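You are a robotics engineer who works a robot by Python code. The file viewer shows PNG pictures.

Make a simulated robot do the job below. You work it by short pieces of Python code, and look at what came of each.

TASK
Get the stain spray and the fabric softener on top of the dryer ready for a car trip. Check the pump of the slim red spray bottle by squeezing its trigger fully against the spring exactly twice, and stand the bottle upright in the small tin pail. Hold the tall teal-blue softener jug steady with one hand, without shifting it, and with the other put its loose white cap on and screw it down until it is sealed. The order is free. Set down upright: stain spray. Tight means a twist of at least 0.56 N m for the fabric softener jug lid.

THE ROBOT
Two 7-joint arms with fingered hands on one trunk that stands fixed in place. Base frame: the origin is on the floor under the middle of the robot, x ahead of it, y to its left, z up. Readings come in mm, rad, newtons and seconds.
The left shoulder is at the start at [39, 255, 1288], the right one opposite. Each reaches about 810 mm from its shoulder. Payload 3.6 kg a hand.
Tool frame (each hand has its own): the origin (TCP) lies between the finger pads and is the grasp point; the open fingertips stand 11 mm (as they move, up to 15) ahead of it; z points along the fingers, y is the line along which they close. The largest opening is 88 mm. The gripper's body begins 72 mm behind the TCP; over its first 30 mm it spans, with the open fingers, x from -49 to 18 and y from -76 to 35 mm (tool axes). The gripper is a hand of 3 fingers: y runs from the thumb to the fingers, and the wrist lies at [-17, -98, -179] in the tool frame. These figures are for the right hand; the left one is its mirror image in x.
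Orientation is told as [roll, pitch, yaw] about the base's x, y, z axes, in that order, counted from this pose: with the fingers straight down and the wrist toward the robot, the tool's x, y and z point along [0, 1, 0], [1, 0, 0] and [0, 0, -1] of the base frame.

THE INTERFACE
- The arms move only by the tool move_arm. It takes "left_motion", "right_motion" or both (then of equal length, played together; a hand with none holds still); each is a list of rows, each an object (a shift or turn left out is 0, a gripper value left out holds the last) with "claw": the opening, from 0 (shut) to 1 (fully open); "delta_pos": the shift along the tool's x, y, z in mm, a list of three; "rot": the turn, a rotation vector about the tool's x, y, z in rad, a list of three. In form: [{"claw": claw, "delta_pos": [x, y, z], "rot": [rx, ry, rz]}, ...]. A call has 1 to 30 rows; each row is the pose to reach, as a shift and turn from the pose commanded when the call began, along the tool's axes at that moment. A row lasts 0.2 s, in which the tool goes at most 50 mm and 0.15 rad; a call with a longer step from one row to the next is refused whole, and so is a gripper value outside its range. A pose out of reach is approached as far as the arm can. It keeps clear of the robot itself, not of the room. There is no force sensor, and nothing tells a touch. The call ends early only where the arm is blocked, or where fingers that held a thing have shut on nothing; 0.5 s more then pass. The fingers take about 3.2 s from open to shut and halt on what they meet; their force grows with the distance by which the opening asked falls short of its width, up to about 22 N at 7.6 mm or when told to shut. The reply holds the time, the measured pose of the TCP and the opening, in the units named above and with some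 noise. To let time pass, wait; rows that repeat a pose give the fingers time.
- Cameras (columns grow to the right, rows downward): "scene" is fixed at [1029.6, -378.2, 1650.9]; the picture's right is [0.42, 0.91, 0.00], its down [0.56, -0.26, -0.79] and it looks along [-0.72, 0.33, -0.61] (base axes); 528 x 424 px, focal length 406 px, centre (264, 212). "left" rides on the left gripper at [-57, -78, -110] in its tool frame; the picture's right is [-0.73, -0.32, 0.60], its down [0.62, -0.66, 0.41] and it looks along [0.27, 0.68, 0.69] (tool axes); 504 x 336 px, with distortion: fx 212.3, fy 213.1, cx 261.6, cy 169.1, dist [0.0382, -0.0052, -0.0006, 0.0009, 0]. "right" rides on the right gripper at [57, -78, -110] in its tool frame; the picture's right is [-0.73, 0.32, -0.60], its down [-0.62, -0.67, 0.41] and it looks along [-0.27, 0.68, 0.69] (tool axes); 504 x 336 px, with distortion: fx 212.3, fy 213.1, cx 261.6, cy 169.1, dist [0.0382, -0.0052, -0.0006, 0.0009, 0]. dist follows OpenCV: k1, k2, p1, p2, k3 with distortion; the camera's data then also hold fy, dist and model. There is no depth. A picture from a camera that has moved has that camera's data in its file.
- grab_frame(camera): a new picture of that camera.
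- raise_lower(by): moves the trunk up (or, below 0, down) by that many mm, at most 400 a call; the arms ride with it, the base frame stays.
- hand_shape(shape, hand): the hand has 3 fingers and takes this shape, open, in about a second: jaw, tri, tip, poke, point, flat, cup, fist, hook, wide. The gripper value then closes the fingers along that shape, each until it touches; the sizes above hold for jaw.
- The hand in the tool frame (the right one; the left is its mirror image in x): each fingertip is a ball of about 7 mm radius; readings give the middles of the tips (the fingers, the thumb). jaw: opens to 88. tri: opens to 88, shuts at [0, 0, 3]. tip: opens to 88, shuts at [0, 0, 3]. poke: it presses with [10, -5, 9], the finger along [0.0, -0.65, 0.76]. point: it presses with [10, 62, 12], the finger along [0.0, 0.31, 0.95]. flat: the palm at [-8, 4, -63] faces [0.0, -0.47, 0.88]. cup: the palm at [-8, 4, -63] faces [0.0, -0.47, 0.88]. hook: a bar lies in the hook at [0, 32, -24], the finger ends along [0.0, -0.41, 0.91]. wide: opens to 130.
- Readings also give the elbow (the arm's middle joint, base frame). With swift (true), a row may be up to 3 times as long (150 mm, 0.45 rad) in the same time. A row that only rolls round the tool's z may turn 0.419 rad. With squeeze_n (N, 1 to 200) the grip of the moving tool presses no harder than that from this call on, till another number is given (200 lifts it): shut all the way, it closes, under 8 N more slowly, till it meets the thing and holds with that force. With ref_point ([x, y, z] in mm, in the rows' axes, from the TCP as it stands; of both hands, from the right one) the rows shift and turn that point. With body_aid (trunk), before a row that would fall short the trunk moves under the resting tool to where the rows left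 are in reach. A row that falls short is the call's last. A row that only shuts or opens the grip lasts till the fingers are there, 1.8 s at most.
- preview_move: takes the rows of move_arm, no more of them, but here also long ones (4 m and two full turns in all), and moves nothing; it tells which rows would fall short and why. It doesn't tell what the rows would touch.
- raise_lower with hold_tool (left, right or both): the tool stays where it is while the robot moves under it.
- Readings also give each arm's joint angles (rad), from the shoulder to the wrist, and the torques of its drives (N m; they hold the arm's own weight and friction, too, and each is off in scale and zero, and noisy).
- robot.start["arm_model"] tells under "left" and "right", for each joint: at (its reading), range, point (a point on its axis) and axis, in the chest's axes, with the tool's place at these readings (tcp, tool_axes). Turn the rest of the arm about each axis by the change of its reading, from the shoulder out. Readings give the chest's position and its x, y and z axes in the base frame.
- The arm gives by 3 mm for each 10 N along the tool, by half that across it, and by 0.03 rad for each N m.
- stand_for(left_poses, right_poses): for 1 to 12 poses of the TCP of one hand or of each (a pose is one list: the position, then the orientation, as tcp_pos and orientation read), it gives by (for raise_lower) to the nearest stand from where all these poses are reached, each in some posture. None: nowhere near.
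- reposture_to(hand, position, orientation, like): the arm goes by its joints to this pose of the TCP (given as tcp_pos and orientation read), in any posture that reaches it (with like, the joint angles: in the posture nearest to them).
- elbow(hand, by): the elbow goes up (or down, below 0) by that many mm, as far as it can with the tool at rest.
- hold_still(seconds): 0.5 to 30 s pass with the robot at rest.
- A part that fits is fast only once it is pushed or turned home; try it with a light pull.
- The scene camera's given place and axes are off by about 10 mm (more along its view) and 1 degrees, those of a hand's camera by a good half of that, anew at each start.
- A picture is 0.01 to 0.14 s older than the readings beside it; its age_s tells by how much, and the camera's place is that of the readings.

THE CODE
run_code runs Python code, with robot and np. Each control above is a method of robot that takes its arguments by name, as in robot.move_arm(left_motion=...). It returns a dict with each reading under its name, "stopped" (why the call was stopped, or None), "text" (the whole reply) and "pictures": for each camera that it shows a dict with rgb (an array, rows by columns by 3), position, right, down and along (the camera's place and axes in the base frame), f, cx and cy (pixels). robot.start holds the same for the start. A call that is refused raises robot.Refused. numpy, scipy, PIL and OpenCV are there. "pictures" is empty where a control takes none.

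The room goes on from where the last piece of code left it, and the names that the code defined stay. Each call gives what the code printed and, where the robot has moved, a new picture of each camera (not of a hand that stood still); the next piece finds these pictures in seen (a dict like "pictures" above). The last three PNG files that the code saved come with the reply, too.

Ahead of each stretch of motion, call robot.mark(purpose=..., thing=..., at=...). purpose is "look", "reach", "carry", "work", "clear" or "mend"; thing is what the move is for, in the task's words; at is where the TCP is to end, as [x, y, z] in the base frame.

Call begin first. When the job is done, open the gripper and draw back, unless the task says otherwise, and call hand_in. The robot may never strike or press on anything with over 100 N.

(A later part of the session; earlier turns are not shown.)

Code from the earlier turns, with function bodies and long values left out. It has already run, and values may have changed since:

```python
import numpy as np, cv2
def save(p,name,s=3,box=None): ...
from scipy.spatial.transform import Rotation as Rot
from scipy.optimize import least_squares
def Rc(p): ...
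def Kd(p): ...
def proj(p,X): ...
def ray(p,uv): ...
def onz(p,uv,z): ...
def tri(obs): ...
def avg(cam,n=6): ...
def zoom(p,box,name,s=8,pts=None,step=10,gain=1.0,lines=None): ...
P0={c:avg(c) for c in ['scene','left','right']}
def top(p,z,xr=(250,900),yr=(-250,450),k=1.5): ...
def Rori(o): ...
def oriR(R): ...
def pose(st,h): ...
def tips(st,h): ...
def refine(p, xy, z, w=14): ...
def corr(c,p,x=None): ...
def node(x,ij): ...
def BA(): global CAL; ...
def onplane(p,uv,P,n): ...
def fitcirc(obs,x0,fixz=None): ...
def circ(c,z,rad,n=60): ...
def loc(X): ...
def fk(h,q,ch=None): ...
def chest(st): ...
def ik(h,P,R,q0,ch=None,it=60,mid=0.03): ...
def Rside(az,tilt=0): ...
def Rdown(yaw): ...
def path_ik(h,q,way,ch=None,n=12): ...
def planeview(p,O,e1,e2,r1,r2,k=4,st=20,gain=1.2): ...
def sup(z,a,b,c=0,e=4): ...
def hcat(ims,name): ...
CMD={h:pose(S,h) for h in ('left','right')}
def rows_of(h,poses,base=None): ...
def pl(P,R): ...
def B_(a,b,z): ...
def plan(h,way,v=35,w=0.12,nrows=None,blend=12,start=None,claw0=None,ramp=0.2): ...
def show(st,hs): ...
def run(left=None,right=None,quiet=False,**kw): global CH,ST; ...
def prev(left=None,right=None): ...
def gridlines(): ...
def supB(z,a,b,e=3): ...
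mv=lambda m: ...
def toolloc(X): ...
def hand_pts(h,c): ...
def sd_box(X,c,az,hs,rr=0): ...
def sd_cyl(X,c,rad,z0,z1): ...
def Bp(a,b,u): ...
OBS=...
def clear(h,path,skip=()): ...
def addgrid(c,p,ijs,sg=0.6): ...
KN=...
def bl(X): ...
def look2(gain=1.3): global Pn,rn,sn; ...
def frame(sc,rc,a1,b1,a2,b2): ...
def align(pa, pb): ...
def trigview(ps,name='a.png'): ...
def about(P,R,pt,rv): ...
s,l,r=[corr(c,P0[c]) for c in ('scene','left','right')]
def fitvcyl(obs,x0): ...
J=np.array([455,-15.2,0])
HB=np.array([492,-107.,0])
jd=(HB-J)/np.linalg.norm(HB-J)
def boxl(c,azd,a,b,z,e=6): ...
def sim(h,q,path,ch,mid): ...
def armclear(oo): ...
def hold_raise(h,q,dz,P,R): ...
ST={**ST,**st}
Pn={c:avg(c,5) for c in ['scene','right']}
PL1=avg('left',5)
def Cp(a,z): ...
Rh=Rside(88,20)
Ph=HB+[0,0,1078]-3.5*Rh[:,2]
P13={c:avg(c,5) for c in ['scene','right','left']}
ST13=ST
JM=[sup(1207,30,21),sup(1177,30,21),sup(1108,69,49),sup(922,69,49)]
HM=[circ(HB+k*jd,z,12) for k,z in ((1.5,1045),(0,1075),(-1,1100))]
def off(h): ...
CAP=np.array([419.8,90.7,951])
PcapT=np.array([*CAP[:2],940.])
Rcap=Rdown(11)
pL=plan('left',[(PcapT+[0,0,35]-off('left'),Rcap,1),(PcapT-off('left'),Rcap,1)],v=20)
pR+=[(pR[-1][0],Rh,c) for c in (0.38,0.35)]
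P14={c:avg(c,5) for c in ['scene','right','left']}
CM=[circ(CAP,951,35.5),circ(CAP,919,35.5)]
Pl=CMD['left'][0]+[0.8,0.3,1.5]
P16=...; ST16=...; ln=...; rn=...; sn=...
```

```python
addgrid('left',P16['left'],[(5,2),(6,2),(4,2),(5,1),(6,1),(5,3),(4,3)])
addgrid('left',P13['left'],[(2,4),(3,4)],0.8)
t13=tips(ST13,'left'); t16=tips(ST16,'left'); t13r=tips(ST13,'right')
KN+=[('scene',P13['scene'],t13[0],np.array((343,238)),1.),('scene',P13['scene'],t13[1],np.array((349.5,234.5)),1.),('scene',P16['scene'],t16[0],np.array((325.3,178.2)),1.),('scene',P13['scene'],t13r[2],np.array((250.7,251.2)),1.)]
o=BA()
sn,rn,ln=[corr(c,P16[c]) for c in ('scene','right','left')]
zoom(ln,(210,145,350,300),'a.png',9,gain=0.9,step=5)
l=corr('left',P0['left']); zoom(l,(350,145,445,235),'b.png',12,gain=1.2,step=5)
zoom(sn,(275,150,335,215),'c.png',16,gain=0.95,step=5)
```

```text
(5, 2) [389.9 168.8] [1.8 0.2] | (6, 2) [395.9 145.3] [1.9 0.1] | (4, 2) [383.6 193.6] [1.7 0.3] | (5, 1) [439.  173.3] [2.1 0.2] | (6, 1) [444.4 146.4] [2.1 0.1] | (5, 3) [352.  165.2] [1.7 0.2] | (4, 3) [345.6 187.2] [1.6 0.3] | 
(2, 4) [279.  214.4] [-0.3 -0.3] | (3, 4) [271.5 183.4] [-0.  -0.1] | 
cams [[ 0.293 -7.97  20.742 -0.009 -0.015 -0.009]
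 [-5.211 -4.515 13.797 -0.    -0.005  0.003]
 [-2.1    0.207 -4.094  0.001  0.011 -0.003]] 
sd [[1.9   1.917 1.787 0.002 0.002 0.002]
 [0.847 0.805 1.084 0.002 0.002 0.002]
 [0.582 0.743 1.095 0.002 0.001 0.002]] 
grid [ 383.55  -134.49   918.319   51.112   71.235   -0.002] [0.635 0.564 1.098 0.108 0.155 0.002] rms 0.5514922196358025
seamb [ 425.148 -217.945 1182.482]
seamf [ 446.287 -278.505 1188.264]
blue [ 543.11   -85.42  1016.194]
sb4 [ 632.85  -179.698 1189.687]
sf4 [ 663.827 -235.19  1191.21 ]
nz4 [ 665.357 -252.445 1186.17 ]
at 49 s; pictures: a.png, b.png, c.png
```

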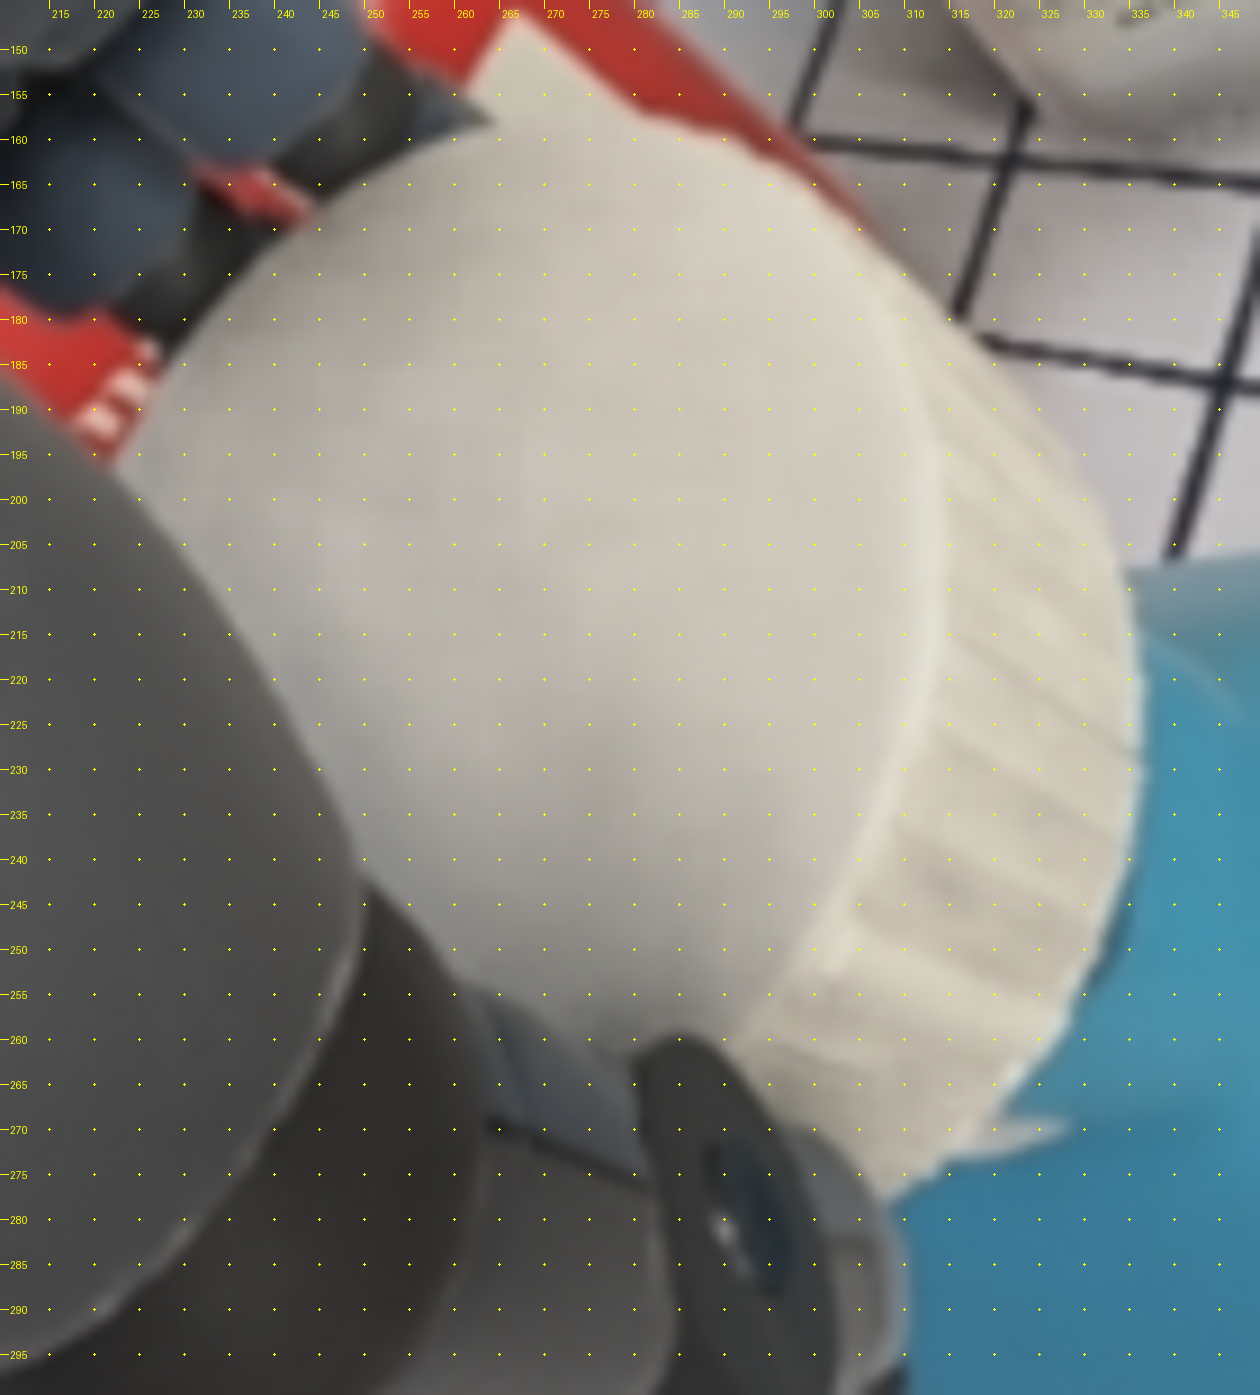

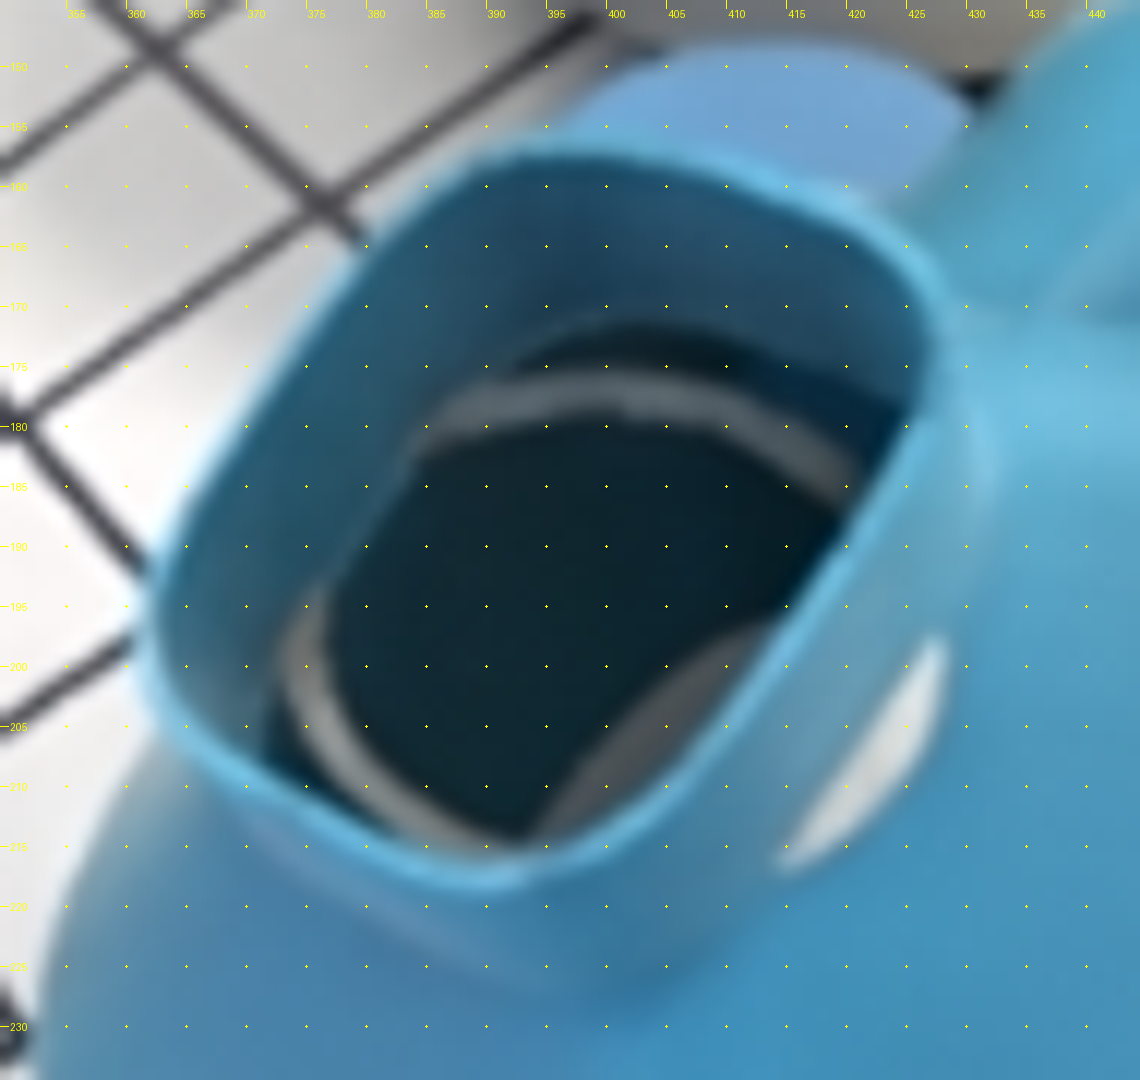

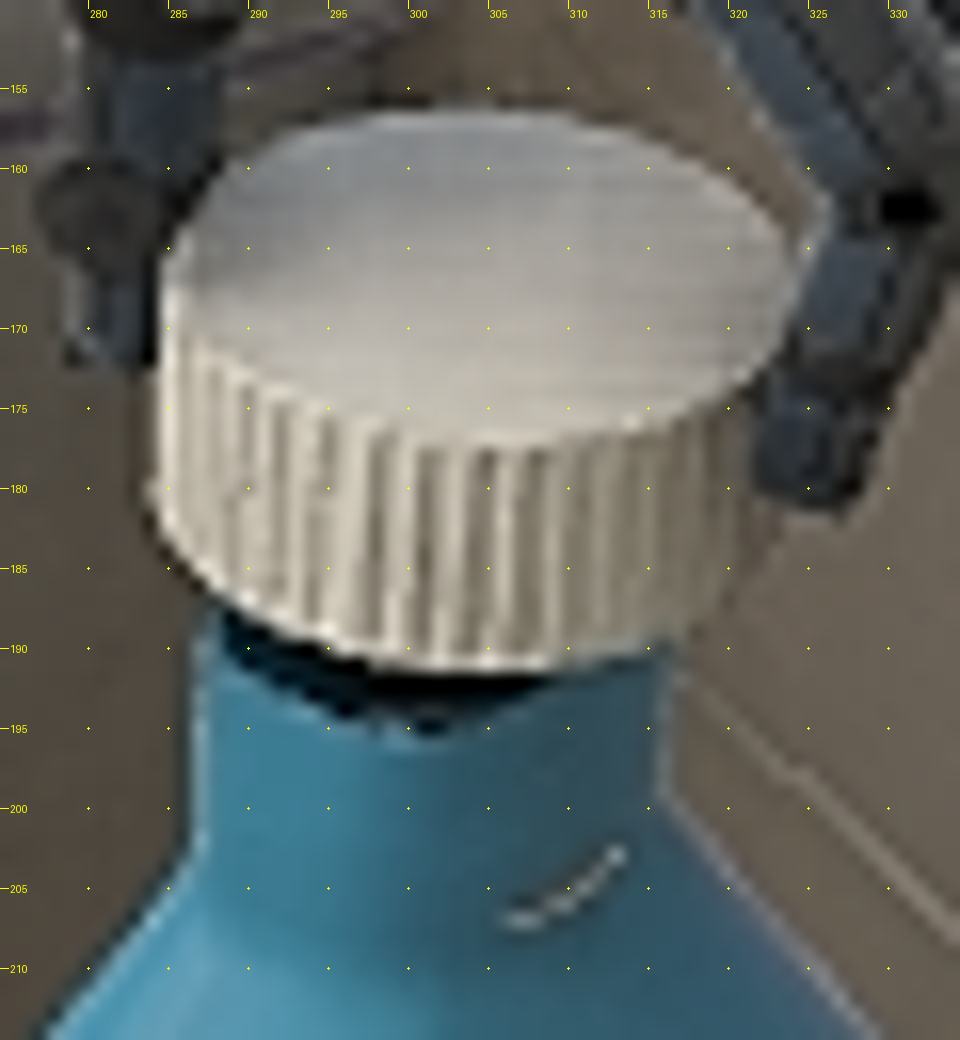

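```python
def pdist(p,curve,uvs):
    q=proj(p,curve); a,b=q[:-1],q[1:]; out=[]
    for uv in uvs:
        t=np.clip(((uv-a)*(b-a)).sum(1)/np.maximum(((b-a)**2).sum(1),1e-12),0,1); dv=uv-(a+t[:,None]*(b-a)); i=np.linalg.norm(dv,axis=1).argmin()
        e=b[i]-a[i]; out.append(np.linalg.norm(dv[i])*np.sign(e[0]*dv[i][1]-e[1]*dv[i][0]))
    return np.array(out)
capTop=[(ln,[(222,196),(230,183),(243,169.5),(255,161.5),(264,158.3),(282,157.5),(292,160.5),(300,165.5),(309.5,182),(314,205),(312,225),(304,245),(293,259)],.7),(sn,[(284.3,167),(288,160.7),(295,157),(303,156),(312,157.3),(320,161.3),(324,167),(321,173),(314,176.3),(305,177.4),(296,175.6),(289,172.3)],.4)]
capBot=[(ln,[(332,200),(335.5,211),(336.7,225),(335,241),(330,254),(322,266),(310,277)],.7),(sn,[(284,182),(288,186.7),(295,190.2),(303,191.5),(310,191),(316,189.3),(321,185)],.4),(rn,[(30,68),(27,75),(15,86),(2,94.5)],1.5)]
def f(x): return np.concatenate([pdist(p,circ(x[:2],x[2],x[4],200),np.array(u))/sg for p,u,sg in capTop]+[pdist(p,circ(x[:2],x[3],x[4],200),np.array(u))/sg for p,u,sg in capBot])
oc=least_squares(f,[458,-16,1255,1224,36],diff_step=1e-5); print('cap',oc.x,oc.fun.round(1))
P_,R_=pose(ST16,'left'); print('cap in tool',R_.T@(oc.x[:3]-P_))
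r13=corr('right',P13['right']); l1=corr('left',PL1); s=corr('scene',P0['scene'])
mouth=[(l,[(361,197),(365,184),(372,173),(380,163),(390,156.7),(400,156),(410,157.7),(420,161.5),(427.5,169),(427,180),(420,191),(412,203),(403,213.5),(390,218.7),(380,216),(370,210.5),(363,205)],.7),
(s,[(287.3,189),(291,184),(298,179.7),(306,177.8),(313,180.3),(317,185),(313,189.5),(307,194),(301,195.8),(293,193.7)],.5),
(r13,[(2,138),(20,130),(35,124),(42,122.5)],1.5),(rn,[(2,102),(20,96),(33,92.7),(38.5,93)],1.5)]
def f(x): return np.concatenate([pdist(p,boxl(x[:2],x[3],x[4],x[5],x[2],x[6]),np.array(u))/sg for p,u,sg in mouth])
om=least_squares(f,[455,-15,1207,-68,30,21,3.5],diff_step=1e-5); print('mouth',om.x,om.fun.round(1))
print('offset cap-mouth',oc.x[:2]-om.x[:2],'gap',oc.x[3]-om.x[2])
```

```text
cap [ 459.539  -15.046 1254.599 1221.652   35.339] [ 0.2 -0.2 -0.7 -0.3 -0.5 -0.   0.9  1.9 -0.1 -0.1  0.4 -0.  -1.7  5.3  2.3  2.6  2.3  1.3 -0.6 -1.3 -0.3  0.9  2.   1.6  2.4  0.1 -0.9 -1.9 -1.7 -1.9 -1.9
 -1.   4.6  1.6  0.4 -0.6 -1.5 -1.9 -3.  -2.7 -2.3 -1.5 -1.2]
cap in tool [ -3.777   1.805 -10.393]
mouth [ 458.054  -14.078 1206.921  -67.07    30.614   21.018    3.326] [-0.3  1.2  1.4  1.1  0.3 -0.2  0.9  0.4 -0.7 -0.3 -1.4 -1.3 -0.9  0.2  0.4  0.2  0.2  3.3  3.7  3.   1.9  0.7 -3.1 -2.6 -1.8 -0.9  0.4  2.1  1.9  1.4 -1.1
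  2.5  1.5  1.  -0.9]
offset cap-mouth [ 1.485 -0.968] gap 14.730476983345625
at 49 s; pictures: none, as the robot has not moved
```

```python
def wrench(h,st,st0):
    p,RR,pts,axs=fk(h,np.array(st[h+'_joint angles']),chest(st)); Jm=np.vstack([np.cross(axs,p-pts).T/1000,axs.T])
    dt=np.array(st[h+'_joint torques'])-np.array(st0[h+'_joint torques']); W=1/np.array([.6,.6,.4,.4,.1,.1,.04])
    return np.linalg.lstsq(Jm.T*W[:,None],dt*W,rcond=None)[0]
Pl=CMD['left'][0]+[-1.5,1.0,0]; R50=Rdown(50); off0=off('left')
run(left=[(Pl-[0,0,k],R50,0.) for k in (3,8,13,17,21)]); STa=ST; offa=off('left')
depth=21
if offa[2]-off0[2]<2:
    for ks in ((26,31,35),(38,),(41,),(44,),(47,)):
        run(left=[(Pl-[0,0,k],R50,0.) for k in ks],quiet=True); depth=ks[-1]
        print(depth,'cap bottom',round(ST['left_tcp_pos'][2]-22.5,1),'off',off('left'),'wr',wrench('left',ST,STa),ST['left_width'],ST['left_fingertips'])
        if off('left')[2]-offa[2]>1.3 or ST['stopped']: break
def look3(cz=None):
    global Pn,sn,rn,ln
    Pn={c:avg(c,4) for c in ['scene','right','left']}
    sn,rn,ln=[corr(c,Pn[c]) for c in ('scene','right','left')]
    zoom(rn,(0,50,200,250),'a.png',5,gain=1.0)
    zoom(ln,(200,130,400,320),'b.png',5,gain=1.0)
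    zoom(sn,(250,140,360,260),'c.png',9,gain=1.1)
    return Pn
P17=look3(); ST17=ST
```

```text
t 50.5 stopped None chest [6.2, -2.0, 1468.1]
left [ 453.7  -13.7 1222.1] dP [-2.2  0.8  3.2] dR [ 0.    -0.001  0.   ] w 67.8 tips [[-9.3, 41.2, 4.1], [10.2, 41.0, 4.2], [0.1, -39.8, 2.6]] 
  q [1.504, -0.063, -1.703, 1.45, 1.061, -1.906, 2.347] tau [13.64, -0.39, 5.37, 0.01, -0.57, -0.39, 0.01] elbow [328.7, 205.0, 1446.1]
35 cap bottom 1186.8 off [-2.3  0.1  4.4] wr [ 1.413 -3.536 -1.731  0.723  0.104  0.243] 67.9 [[-9.3, 41.2, 4.1], [10.2, 41.0, 4.2], [0.1, -39.8, 2.6]]
38 cap bottom 1182.3 off [-3.4 -1.5  2.9] wr [-0.554 -1.697 -0.436  0.312 -0.124  0.09 ] 67.9 [[-9.3, 41.2, 4.1], [10.2, 41.0, 4.2], [0.1, -39.8, 2.6]]
41 cap bottom 1180.0 off [-2.5 -0.9  3.6] wr [-1.237 -1.539 -0.038  0.139 -0.241 -0.016] 67.9 [[-9.3, 41.2, 4.1], [10.2, 41.0, 4.2], [0.1, -39.8, 2.6]]
44 cap bottom 1180.2 off [-3.   0.2  6.8] wr [ 0.986 -2.641 -4.348  0.169  0.16   0.091] 67.9 [[-9.3, 41.2, 4.1], [10.2, 41.0, 4.2], [0.1, -39.8, 2.6]]
at 53 s; pictures: scene, left, a.png, b.png, c.png
```

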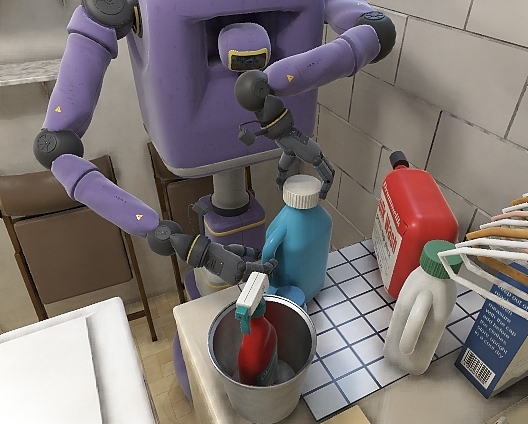

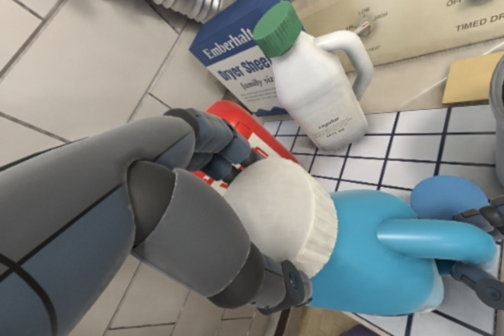

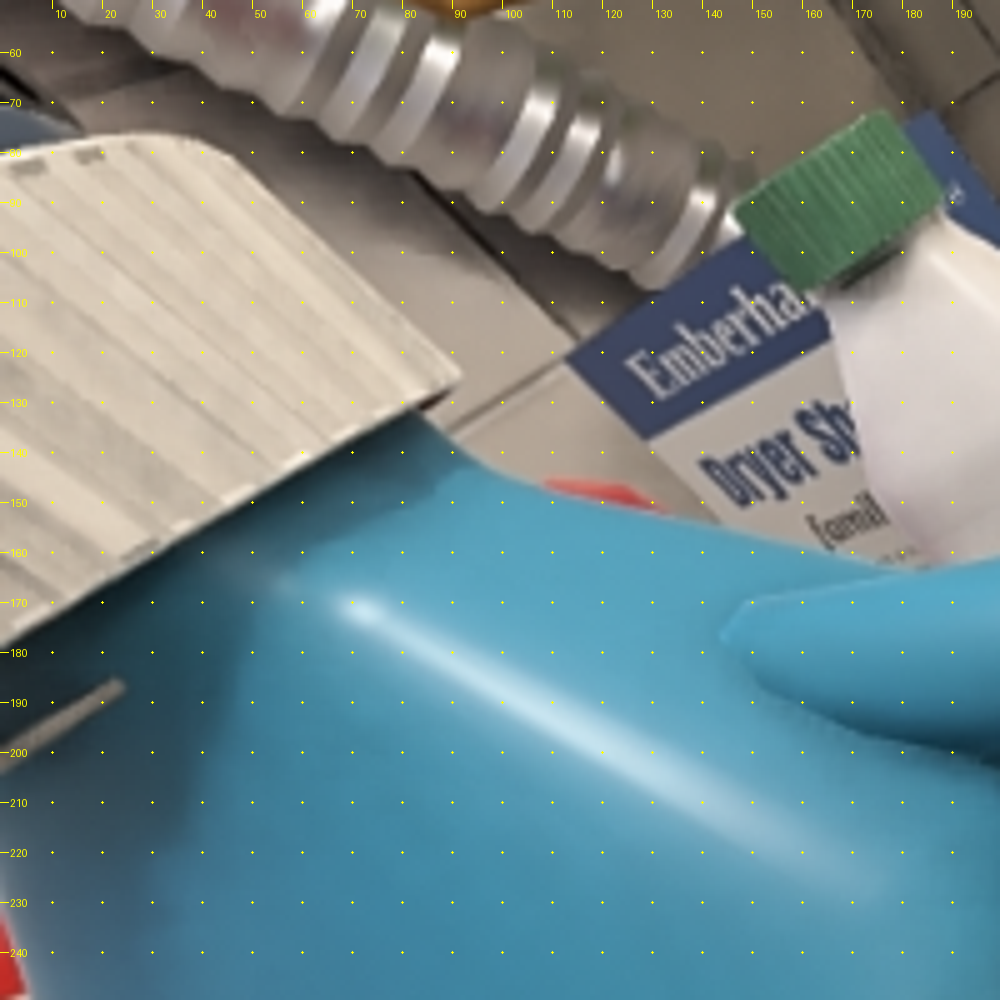

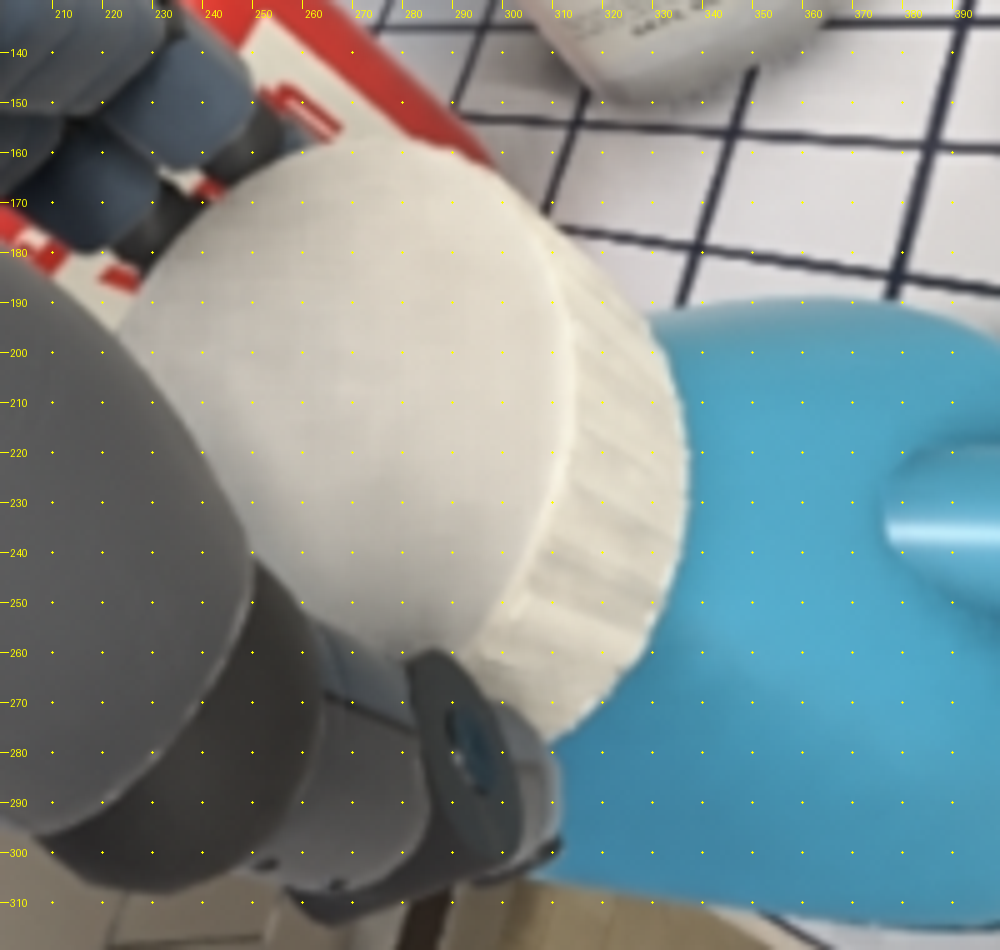

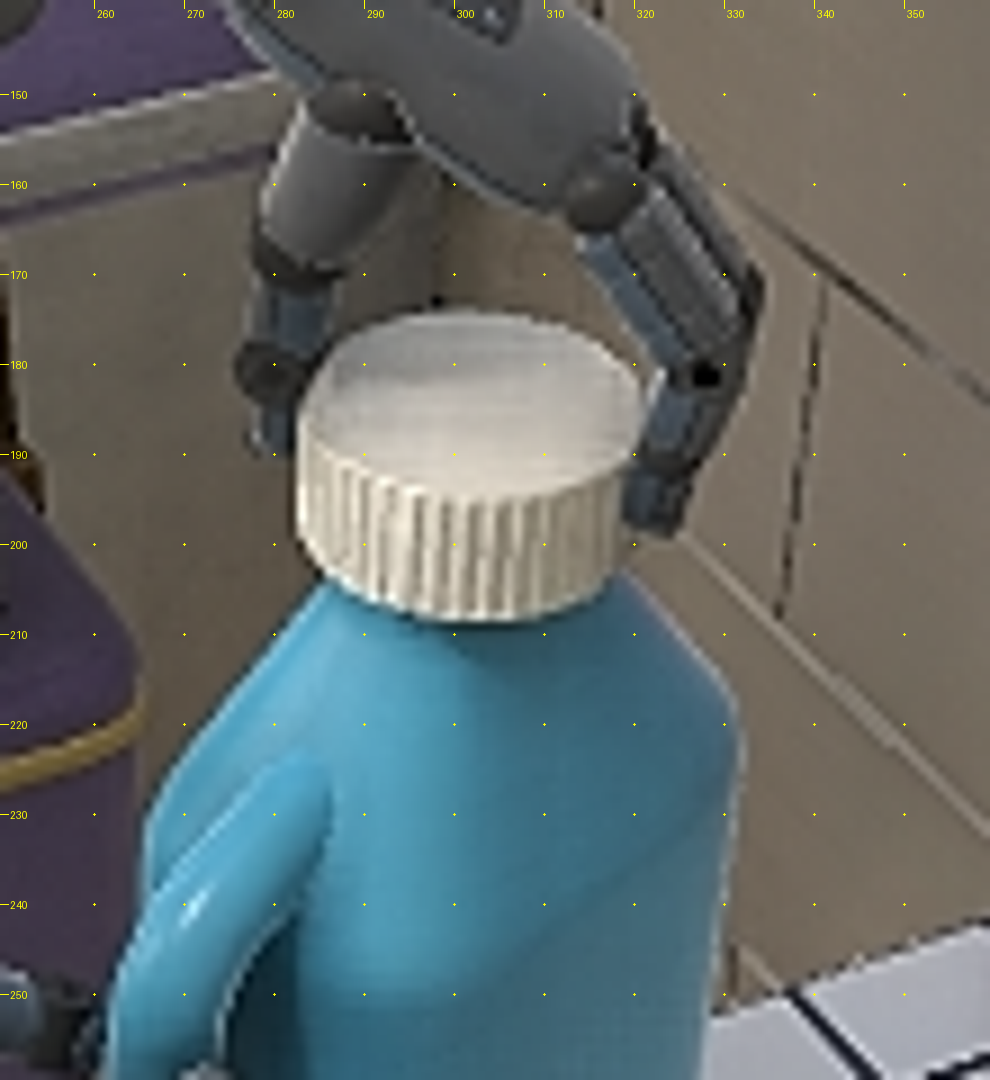

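```python
def capedge(p):
    # cap's lower edge vs the jug's white flange in the right hand camera -> px offset along the jug axis
    a=np.asarray(p['rgb'],float); w=a[...,0]/(a[...,2]+8); out=[]
    for u in (35,45,55,65):
        col=a[120:195,u,0]; top_=np.median(col[:12]); i=np.argmax(col<0.5*top_); out.append(120+i-1+(col[i-1]-0.5*top_)/(col[i-1]-col[i]))
    return np.round(out,1)
def jugshift(p,ref=None):
    ref=P0['scene'] if ref is None else ref
    def m(q):
        a=np.asarray(q['rgb'],np.float32); return np.clip(((a[...,2]-a[...,0])/(a.sum(2)+10)-0.04)/0.12,0,1)
    A_,B2=m(ref),m(p)
    return {k:round(float((B2[b]-A_[b]).sum(1).mean()),2) for k,b in dict(rtop=(slice(224,244),slice(322,338)),rlow=(slice(286,298),slice(306,328)),ltop=(slice(214,226),slice(262,284))).items()}
def tw(st):
    R=pose(st,'left')[1]; return round(float(Rot.from_matrix(R@CMD['left'][1].T).as_rotvec()[2]),4)
def report():
    pr={c:avg(c,3) for c in ('scene','right')}
    print('yaw',round(np.degrees(ST['left_orientation'][2]),1),'lag',tw(ST),'pos',ST['left_tcp_pos'],'off',off('left').round(1),'w',ST['left_width'],'tips',ST['left_fingertips'],'\n   tau',ST['left_joint torques'],'q',ST['left_joint angles'],'\n   edge',capedge(pr['right']),'jug',jugshift(pr['scene']),'R',ST['right_tcp_pos'],ST['right_width'],ST['right_joint torques'],'stop',ST['stopped'],'chest',ST['chest position'])
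CT=np.array([-3.5,1.8,0]); AX=CMD['left'][0]+R50@CT
def turn(y0,y1,z0,z1,claw=0.,step=14,ct=None,ax=None):
    ct=CT if ct is None else ct; ax=AX if ax is None else ax
    N=max(2,int(np.ceil(abs(y1-y0)/step/0.8))); u=np.linspace(0,1,2001); cs=np.cumsum(np.clip(np.minimum(u,1-u)/0.2,0,1)); cs/=cs[-1]; out=[]
    for k in range(1,N+1):
        t=np.interp(k/N,u,cs); R=Rdown(y0+(y1-y0)*t); P=ax-R@ct; P[2]=z0+(z1-z0)*t; out.append((P,R,claw))
    return out
Z=CMD['left'][0][2]; report()
prev(left=turn(50,-150,Z,Z-1.5))
robot.mark(purpose='work',thing='white cap of the fabric softener jug',at=[457.8,-14.3,1200.])
run(left=turn(50,-50,Z,Z-0.3),quiet=True); report()
P18=look3()
```

```text
yaw 49.8 lag -0.0027 pos [452.9, -14.3, 1202.7] off [-3.   0.2  6.8] w 67.9 tips [[-9.3, 41.2, 4.1], [10.2, 41.0, 4.2], [0.1, -39.8, 2.6]] 
   tau [11.92, -1.1, 4.76, 0.05, -0.25, 0.22, -0.05] q [1.468, -0.072, -1.728, 1.431, 1.028, -1.883, 2.356] 
   edge [157.6 151.9 145.9 140.1] jug {'rtop': 0.01, 'rlow': -0.2, 'ltop': 0.63} R [491.4, -108.9, 1078.7] 18.1 [10.37, 2.22, 3.98, 4.17, 0.23, 0.7, 0.0] stop None chest [5.9, -1.8, 1468.2]
left hand would fall short: row 15, 16, 17, 18 (row 15: joint 2, 6 at its end (1 is at the shoulder); short by 2.0 mm and 1.972 rad; another posture of the arm reaches the last pose; with body_aid the robot looks for a place from which the rows are in reach)
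left fingertips at the last pose, as now bent (base frame): [[420.0, -30.0, 1194.0], [430.0, -47.0, 1194.0], [495.0, 2.0, 1195.0]]
yaw -50.0 lag -0.0003 pos [459.9, -12.0, 1201.4] off [-1.4 -0.3  5.8] w 67.9 tips [[-9.3, 41.2, 4.1], [10.2, 41.0, 4.2], [-0.9, -41.8, 3.8]] 
   tau [12.69, -0.11, 4.66, -0.72, -0.31, 0.18, -0.18] q [1.585, 0.363, -1.871, 1.731, 1.084, -0.738, 0.752] 
   edge [160.9 155.  149.  143.2] jug {'rtop': 1.56, 'rlow': 0.57, 'ltop': -0.49} R [491.3, -108.5, 1078.9] 18.3 [11.34, 2.37, 3.62, 4.68, 0.13, 0.6, 0.09] stop None chest [5.1, -0.2, 1471.3]
at 55 s; pictures: scene, left, a.png, b.png, c.png
```

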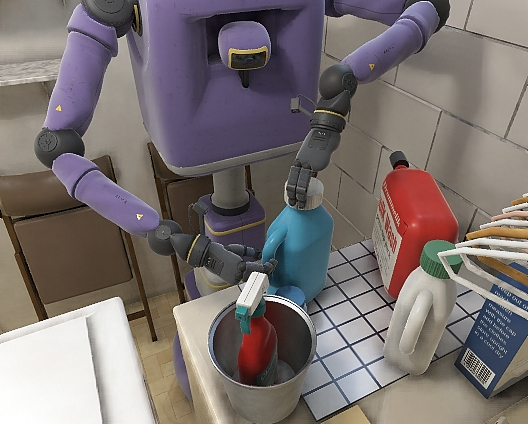

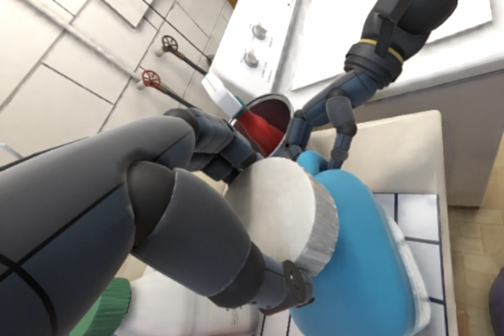

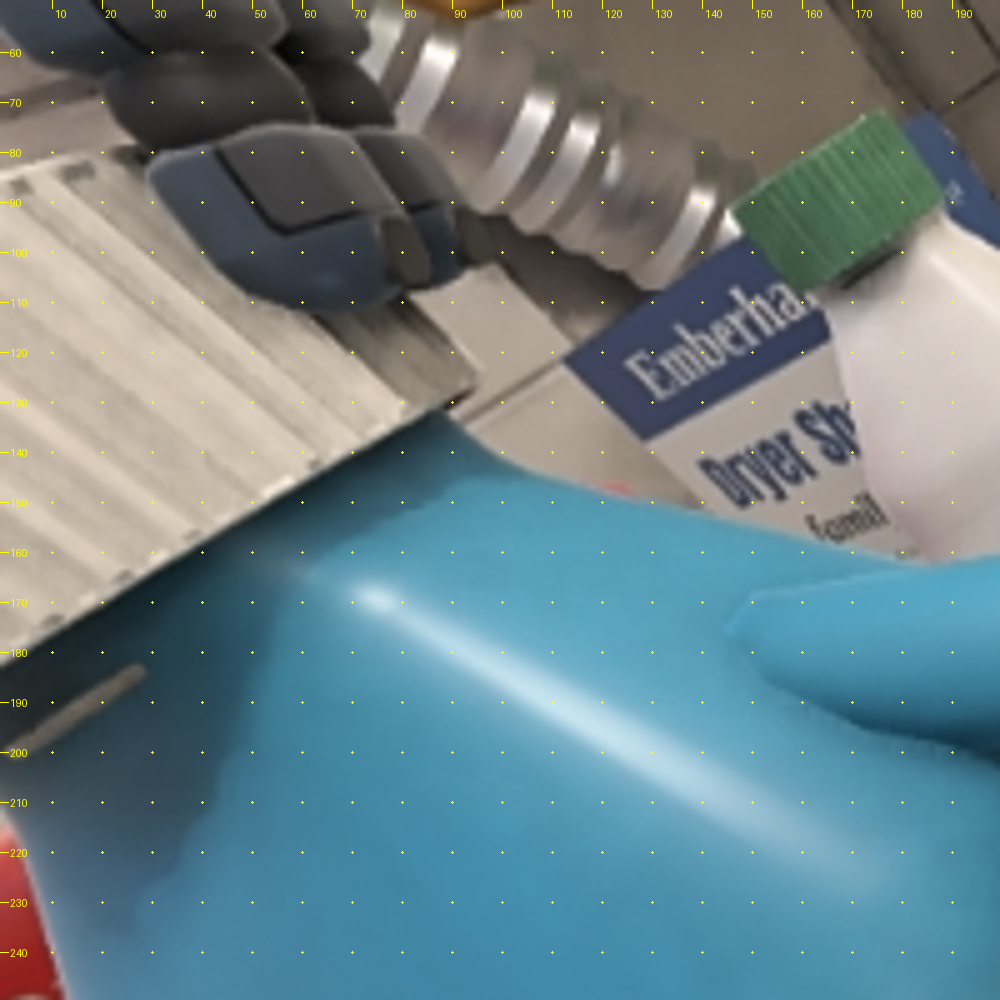

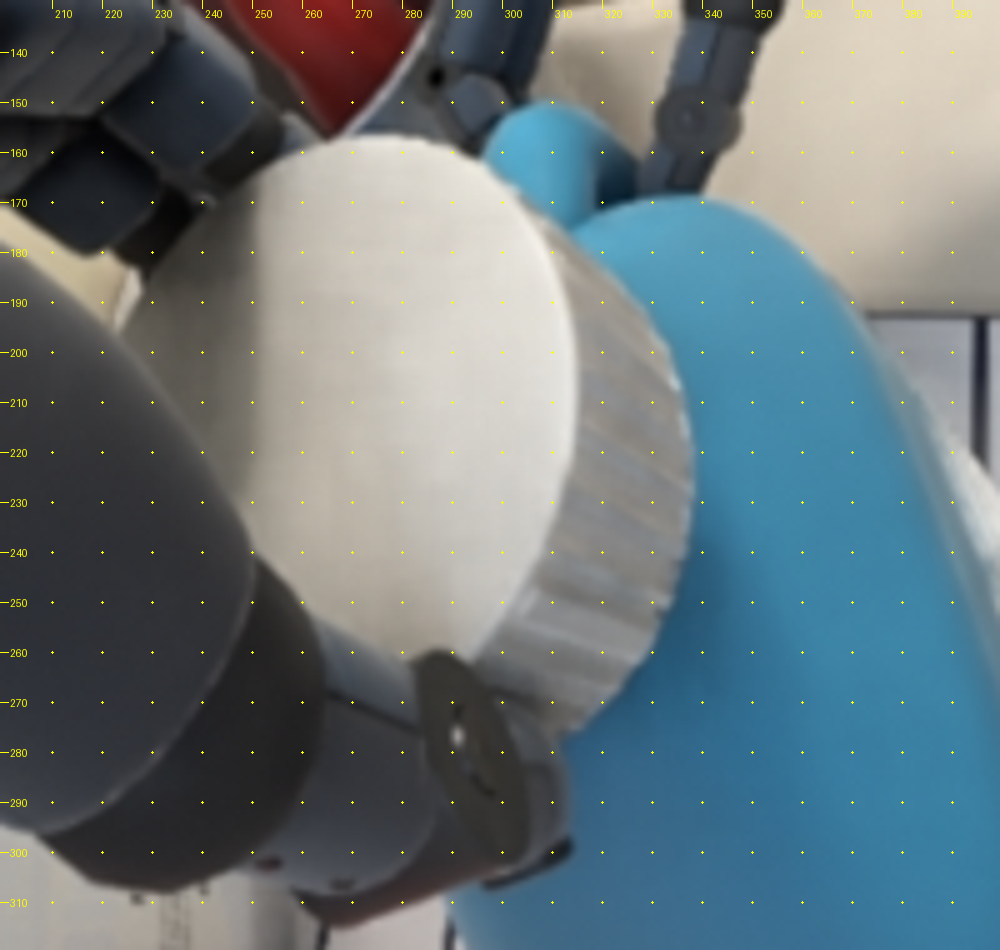

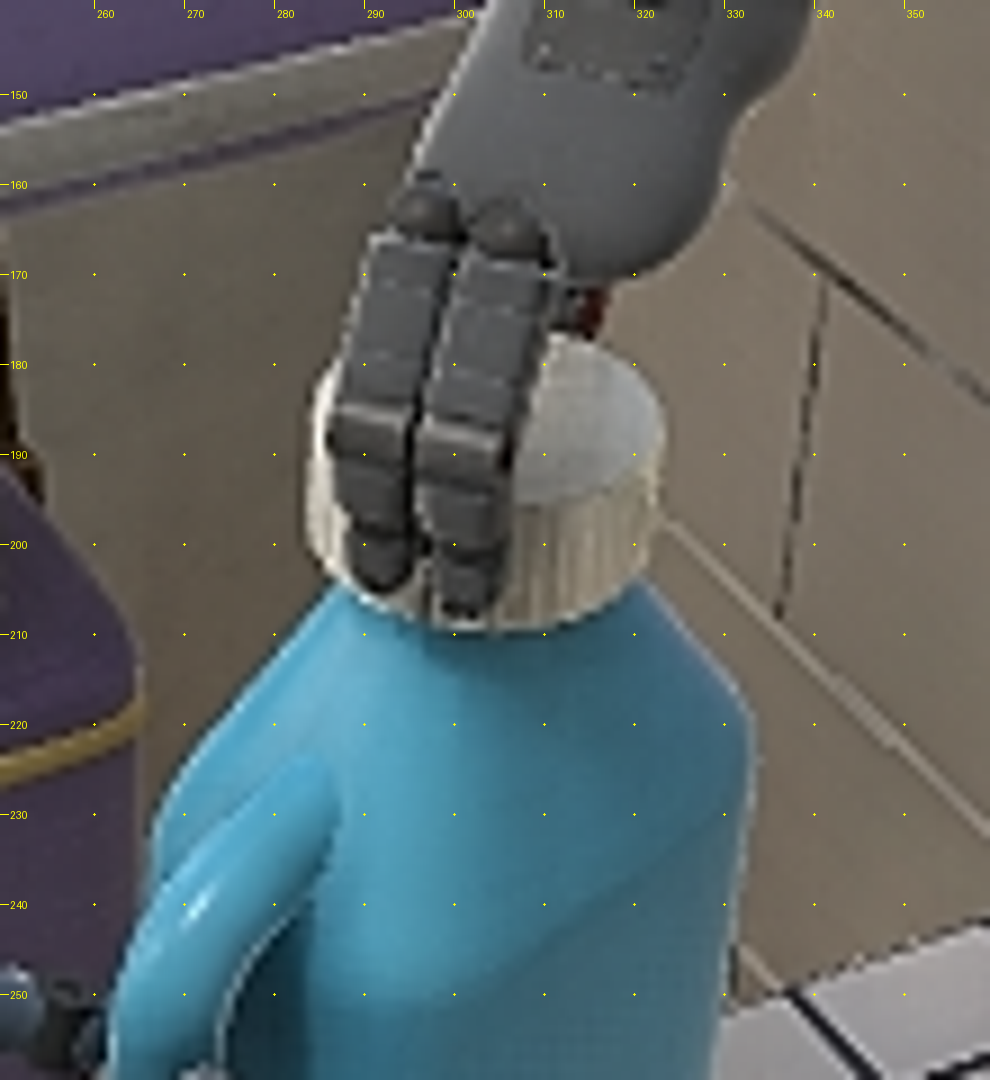

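```python
def turn2(y0,y1,z0,z1,ax0,ax1,ct,claw=0.,step=14):
    p=turn(y0,y1,z0,z1,claw,step,ct,ax0); N=len(p)
    return [(P+np.r_[(ax1-ax0)[:2],0]*min(1,(k+1)/N*1.3),R,c) for k,(P,R,c) in enumerate(p)]
CT=np.array([-2.7,0,0]); ax0=CMD['left'][0]+CMD['left'][1]@CT; AX=np.array([457.6,-14.7,0]); Z=CMD['left'][0][2]; print(ax0)
ye=None
for y in (-140,-130,-120,-110,-100):
    p=turn2(-50,y,Z,Z-0.7,ax0,AX,CT); t=robot.preview_move(left_motion=rows_of('left',p))['text']; print(y,t[:150])
    if 'fall short' not in t: ye=y; break
ye=min(ye+5,-100) if ye>-140 else -135
run(left=turn2(-50,ye,Z,Z-0.7,ax0,AX,CT),quiet=True); report()
P19=look3()
```

```text
[ 459.194  -13.478 1195.6  ]
-140 every row is in reach
left fingertips at the last pose, as now bent (base frame): [[419.0, -36.0, 1194.0], [432.0, -51.0, 1194.0], [488.0, 10.0, 1195.
yaw -134.6 lag 0.0072 pos [457.7, -15.5, 1201.1] off [-1.8  1.1  6.2] w 68.6 tips [[-9.3, 41.2, 4.1], [10.2, 41.0, 4.2], [-0.9, -41.8, 3.8]] 
   tau [13.66, -2.63, 3.62, 0.71, 0.16, 0.39, -0.25] q [1.398, 0.061, -1.552, 0.934, 2.075, -1.428, -1.555] 
   edge [164.5 158.1 152.2 146. ] jug {'rtop': 0.63, 'rlow': -0.14, 'ltop': 0.16} R [491.5, -109.1, 1078.8] 18.3 [11.12, 1.86, 3.69, 5.0, 0.22, 0.84, 0.1] stop None chest [6.5, -0.9, 1466.7]
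at 57 s; pictures: scene, left, a.png, b.png, c.png
```

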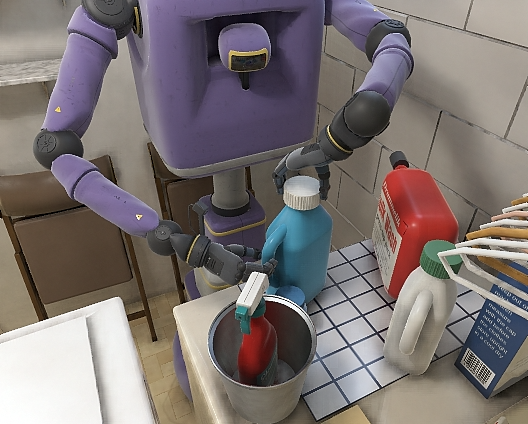

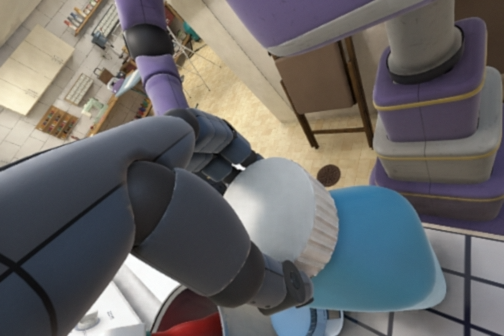

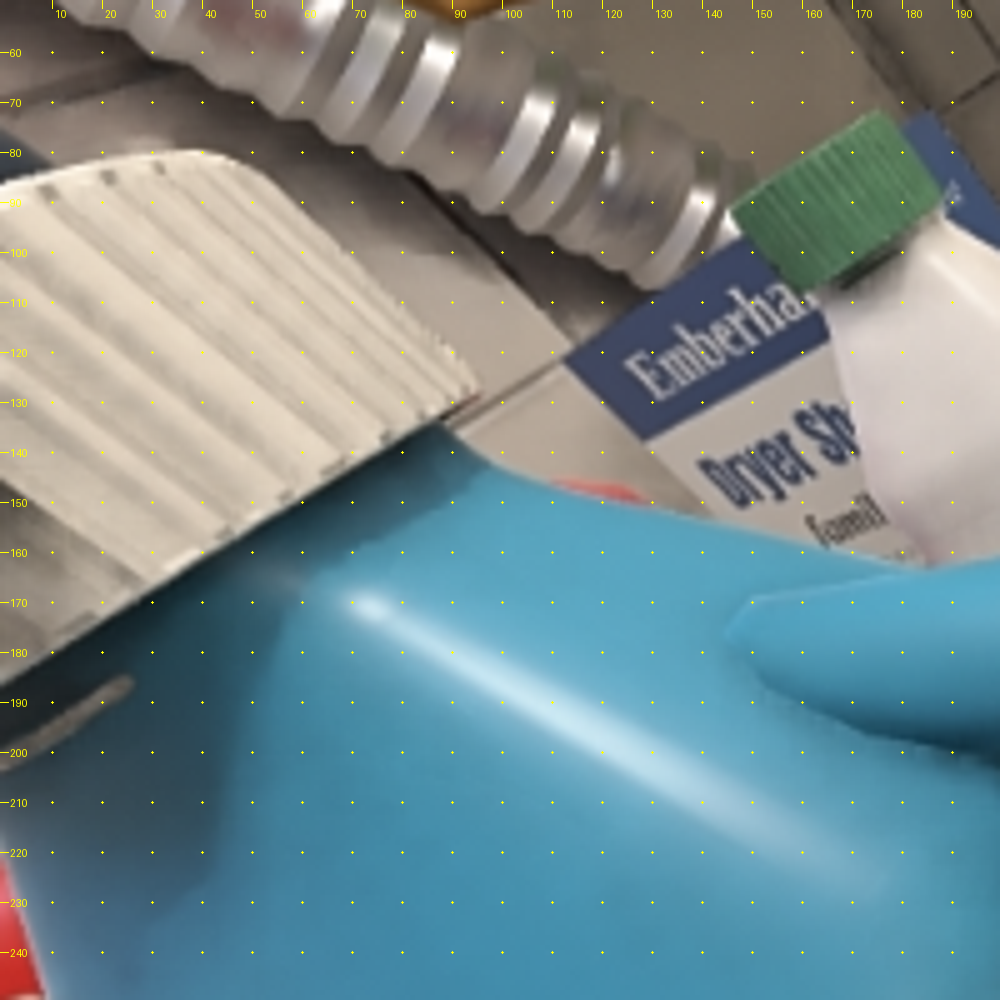

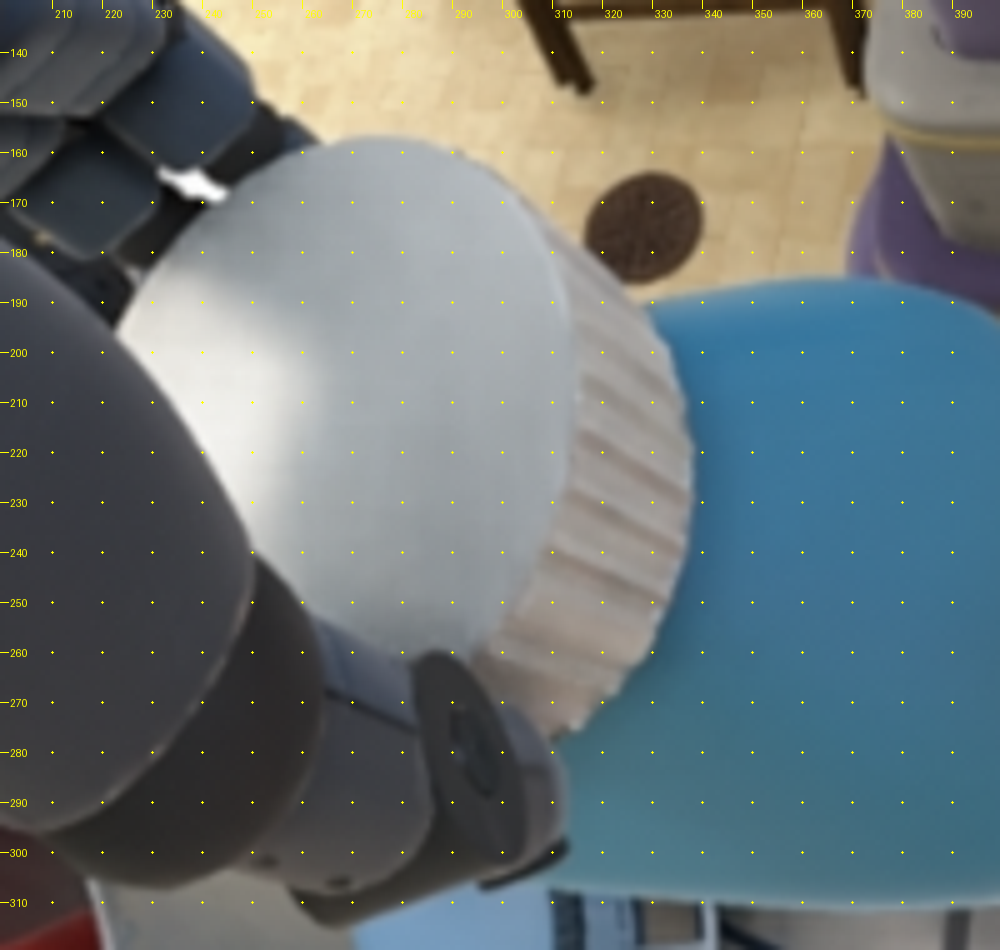

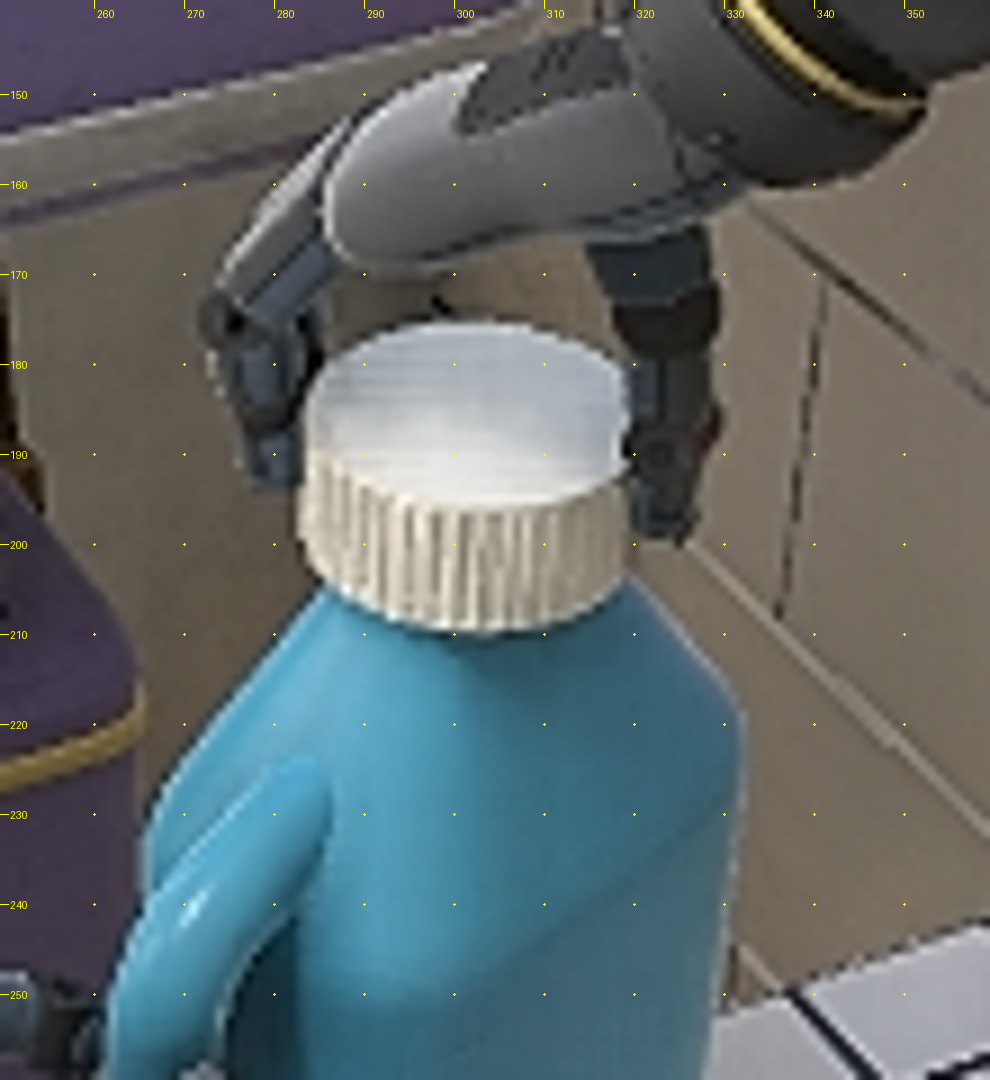

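```python
Pl,Rl=CMD['left']; Z2=Pl[2]+1.5
AX=np.array([457.5,-15.5,0]); CT=np.zeros(3)
back=turn2(-135,35,Z2,Z2,Pl.copy(),AX,CT,claw=1.,step=19)
t=robot.preview_move(left_motion=rows_of('left',back))['text']; print(t)
if 'fall short' not in t:
    run(left=[(Pl+[0,0,1.5],Rl,0.),(Pl+[0,0,1.5],Rl,1.)]); STopen135=ST
    if ST['left_width']>82:
        run(left=back); STopen35=ST; report()
P20=look3()
```

```text
every row is in reach
left fingertips at the last pose, as now bent (base frame): [[494.0, -1.0, 1196.0], [483.0, 16.0, 1196.0], [422.0, -40.0, 1197.0]]
t 58.8 stopped None chest [7.0, -1.3, 1466.7]
left [ 458.   -17.9 1199.9] dP [-1.5 -1.3  3.5] dR [-0.004  0.003  0.001] w 87.8 tips [[-10.1, 50.8, 4.5], [10.6, 50.6, 4.0], [-0.4, -51.3, 1.2]] 
  q [1.396, 0.063, -1.552, 0.939, 2.073, -1.429, -1.553] tau [15.93, -0.37, 4.9, 0.51, 0.4, -0.18, -0.06] elbow [329.6, 245.9, 1413.8]
t 61.9 stopped None chest [5.6, -0.3, 1467.0]
left [ 454.3  -16.  1199.4] dP [-3.2 -0.5  3. ] dR [0.001 0.003 0.001] w 86.5 tips [[-10.1, 50.8, 4.5], [10.6, 50.6, 4.0], [-0.4, -51.3, 1.2]] 
  q [1.531, -0.01, -1.796, 1.55, 1.007, -1.73, 2.199] tau [13.11, -0.78, 5.57, -0.15, -0.46, -0.42, -0.01] elbow [334.8, 223.8, 1445.9]
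yaw 35.1 lag 0.0011 pos [454.3, -16.0, 1199.4] off [-3.2 -0.5  3. ] w 86.5 tips [[-10.1, 50.8, 4.5], [10.6, 50.6, 4.0], [-0.4, -51.3, 1.2]] 
   tau [13.11, -0.78, 5.57, -0.15, -0.46, -0.42, -0.01] q [1.531, -0.01, -1.796, 1.55, 1.007, -1.73, 2.199] 
   edge [163.7 157.5 151.7 145.5] jug {'rtop': 0.86, 'rlow': 0.31, 'ltop': -0.02} R [491.4, -108.4, 1078.7] 17.3 [11.66, 3.2, 4.39, 4.23, 0.19, 0.4, 0.06] stop None chest [5.6, -0.3, 1467.0]
at 62 s; pictures: scene, left, a.png, b.png, c.png
```

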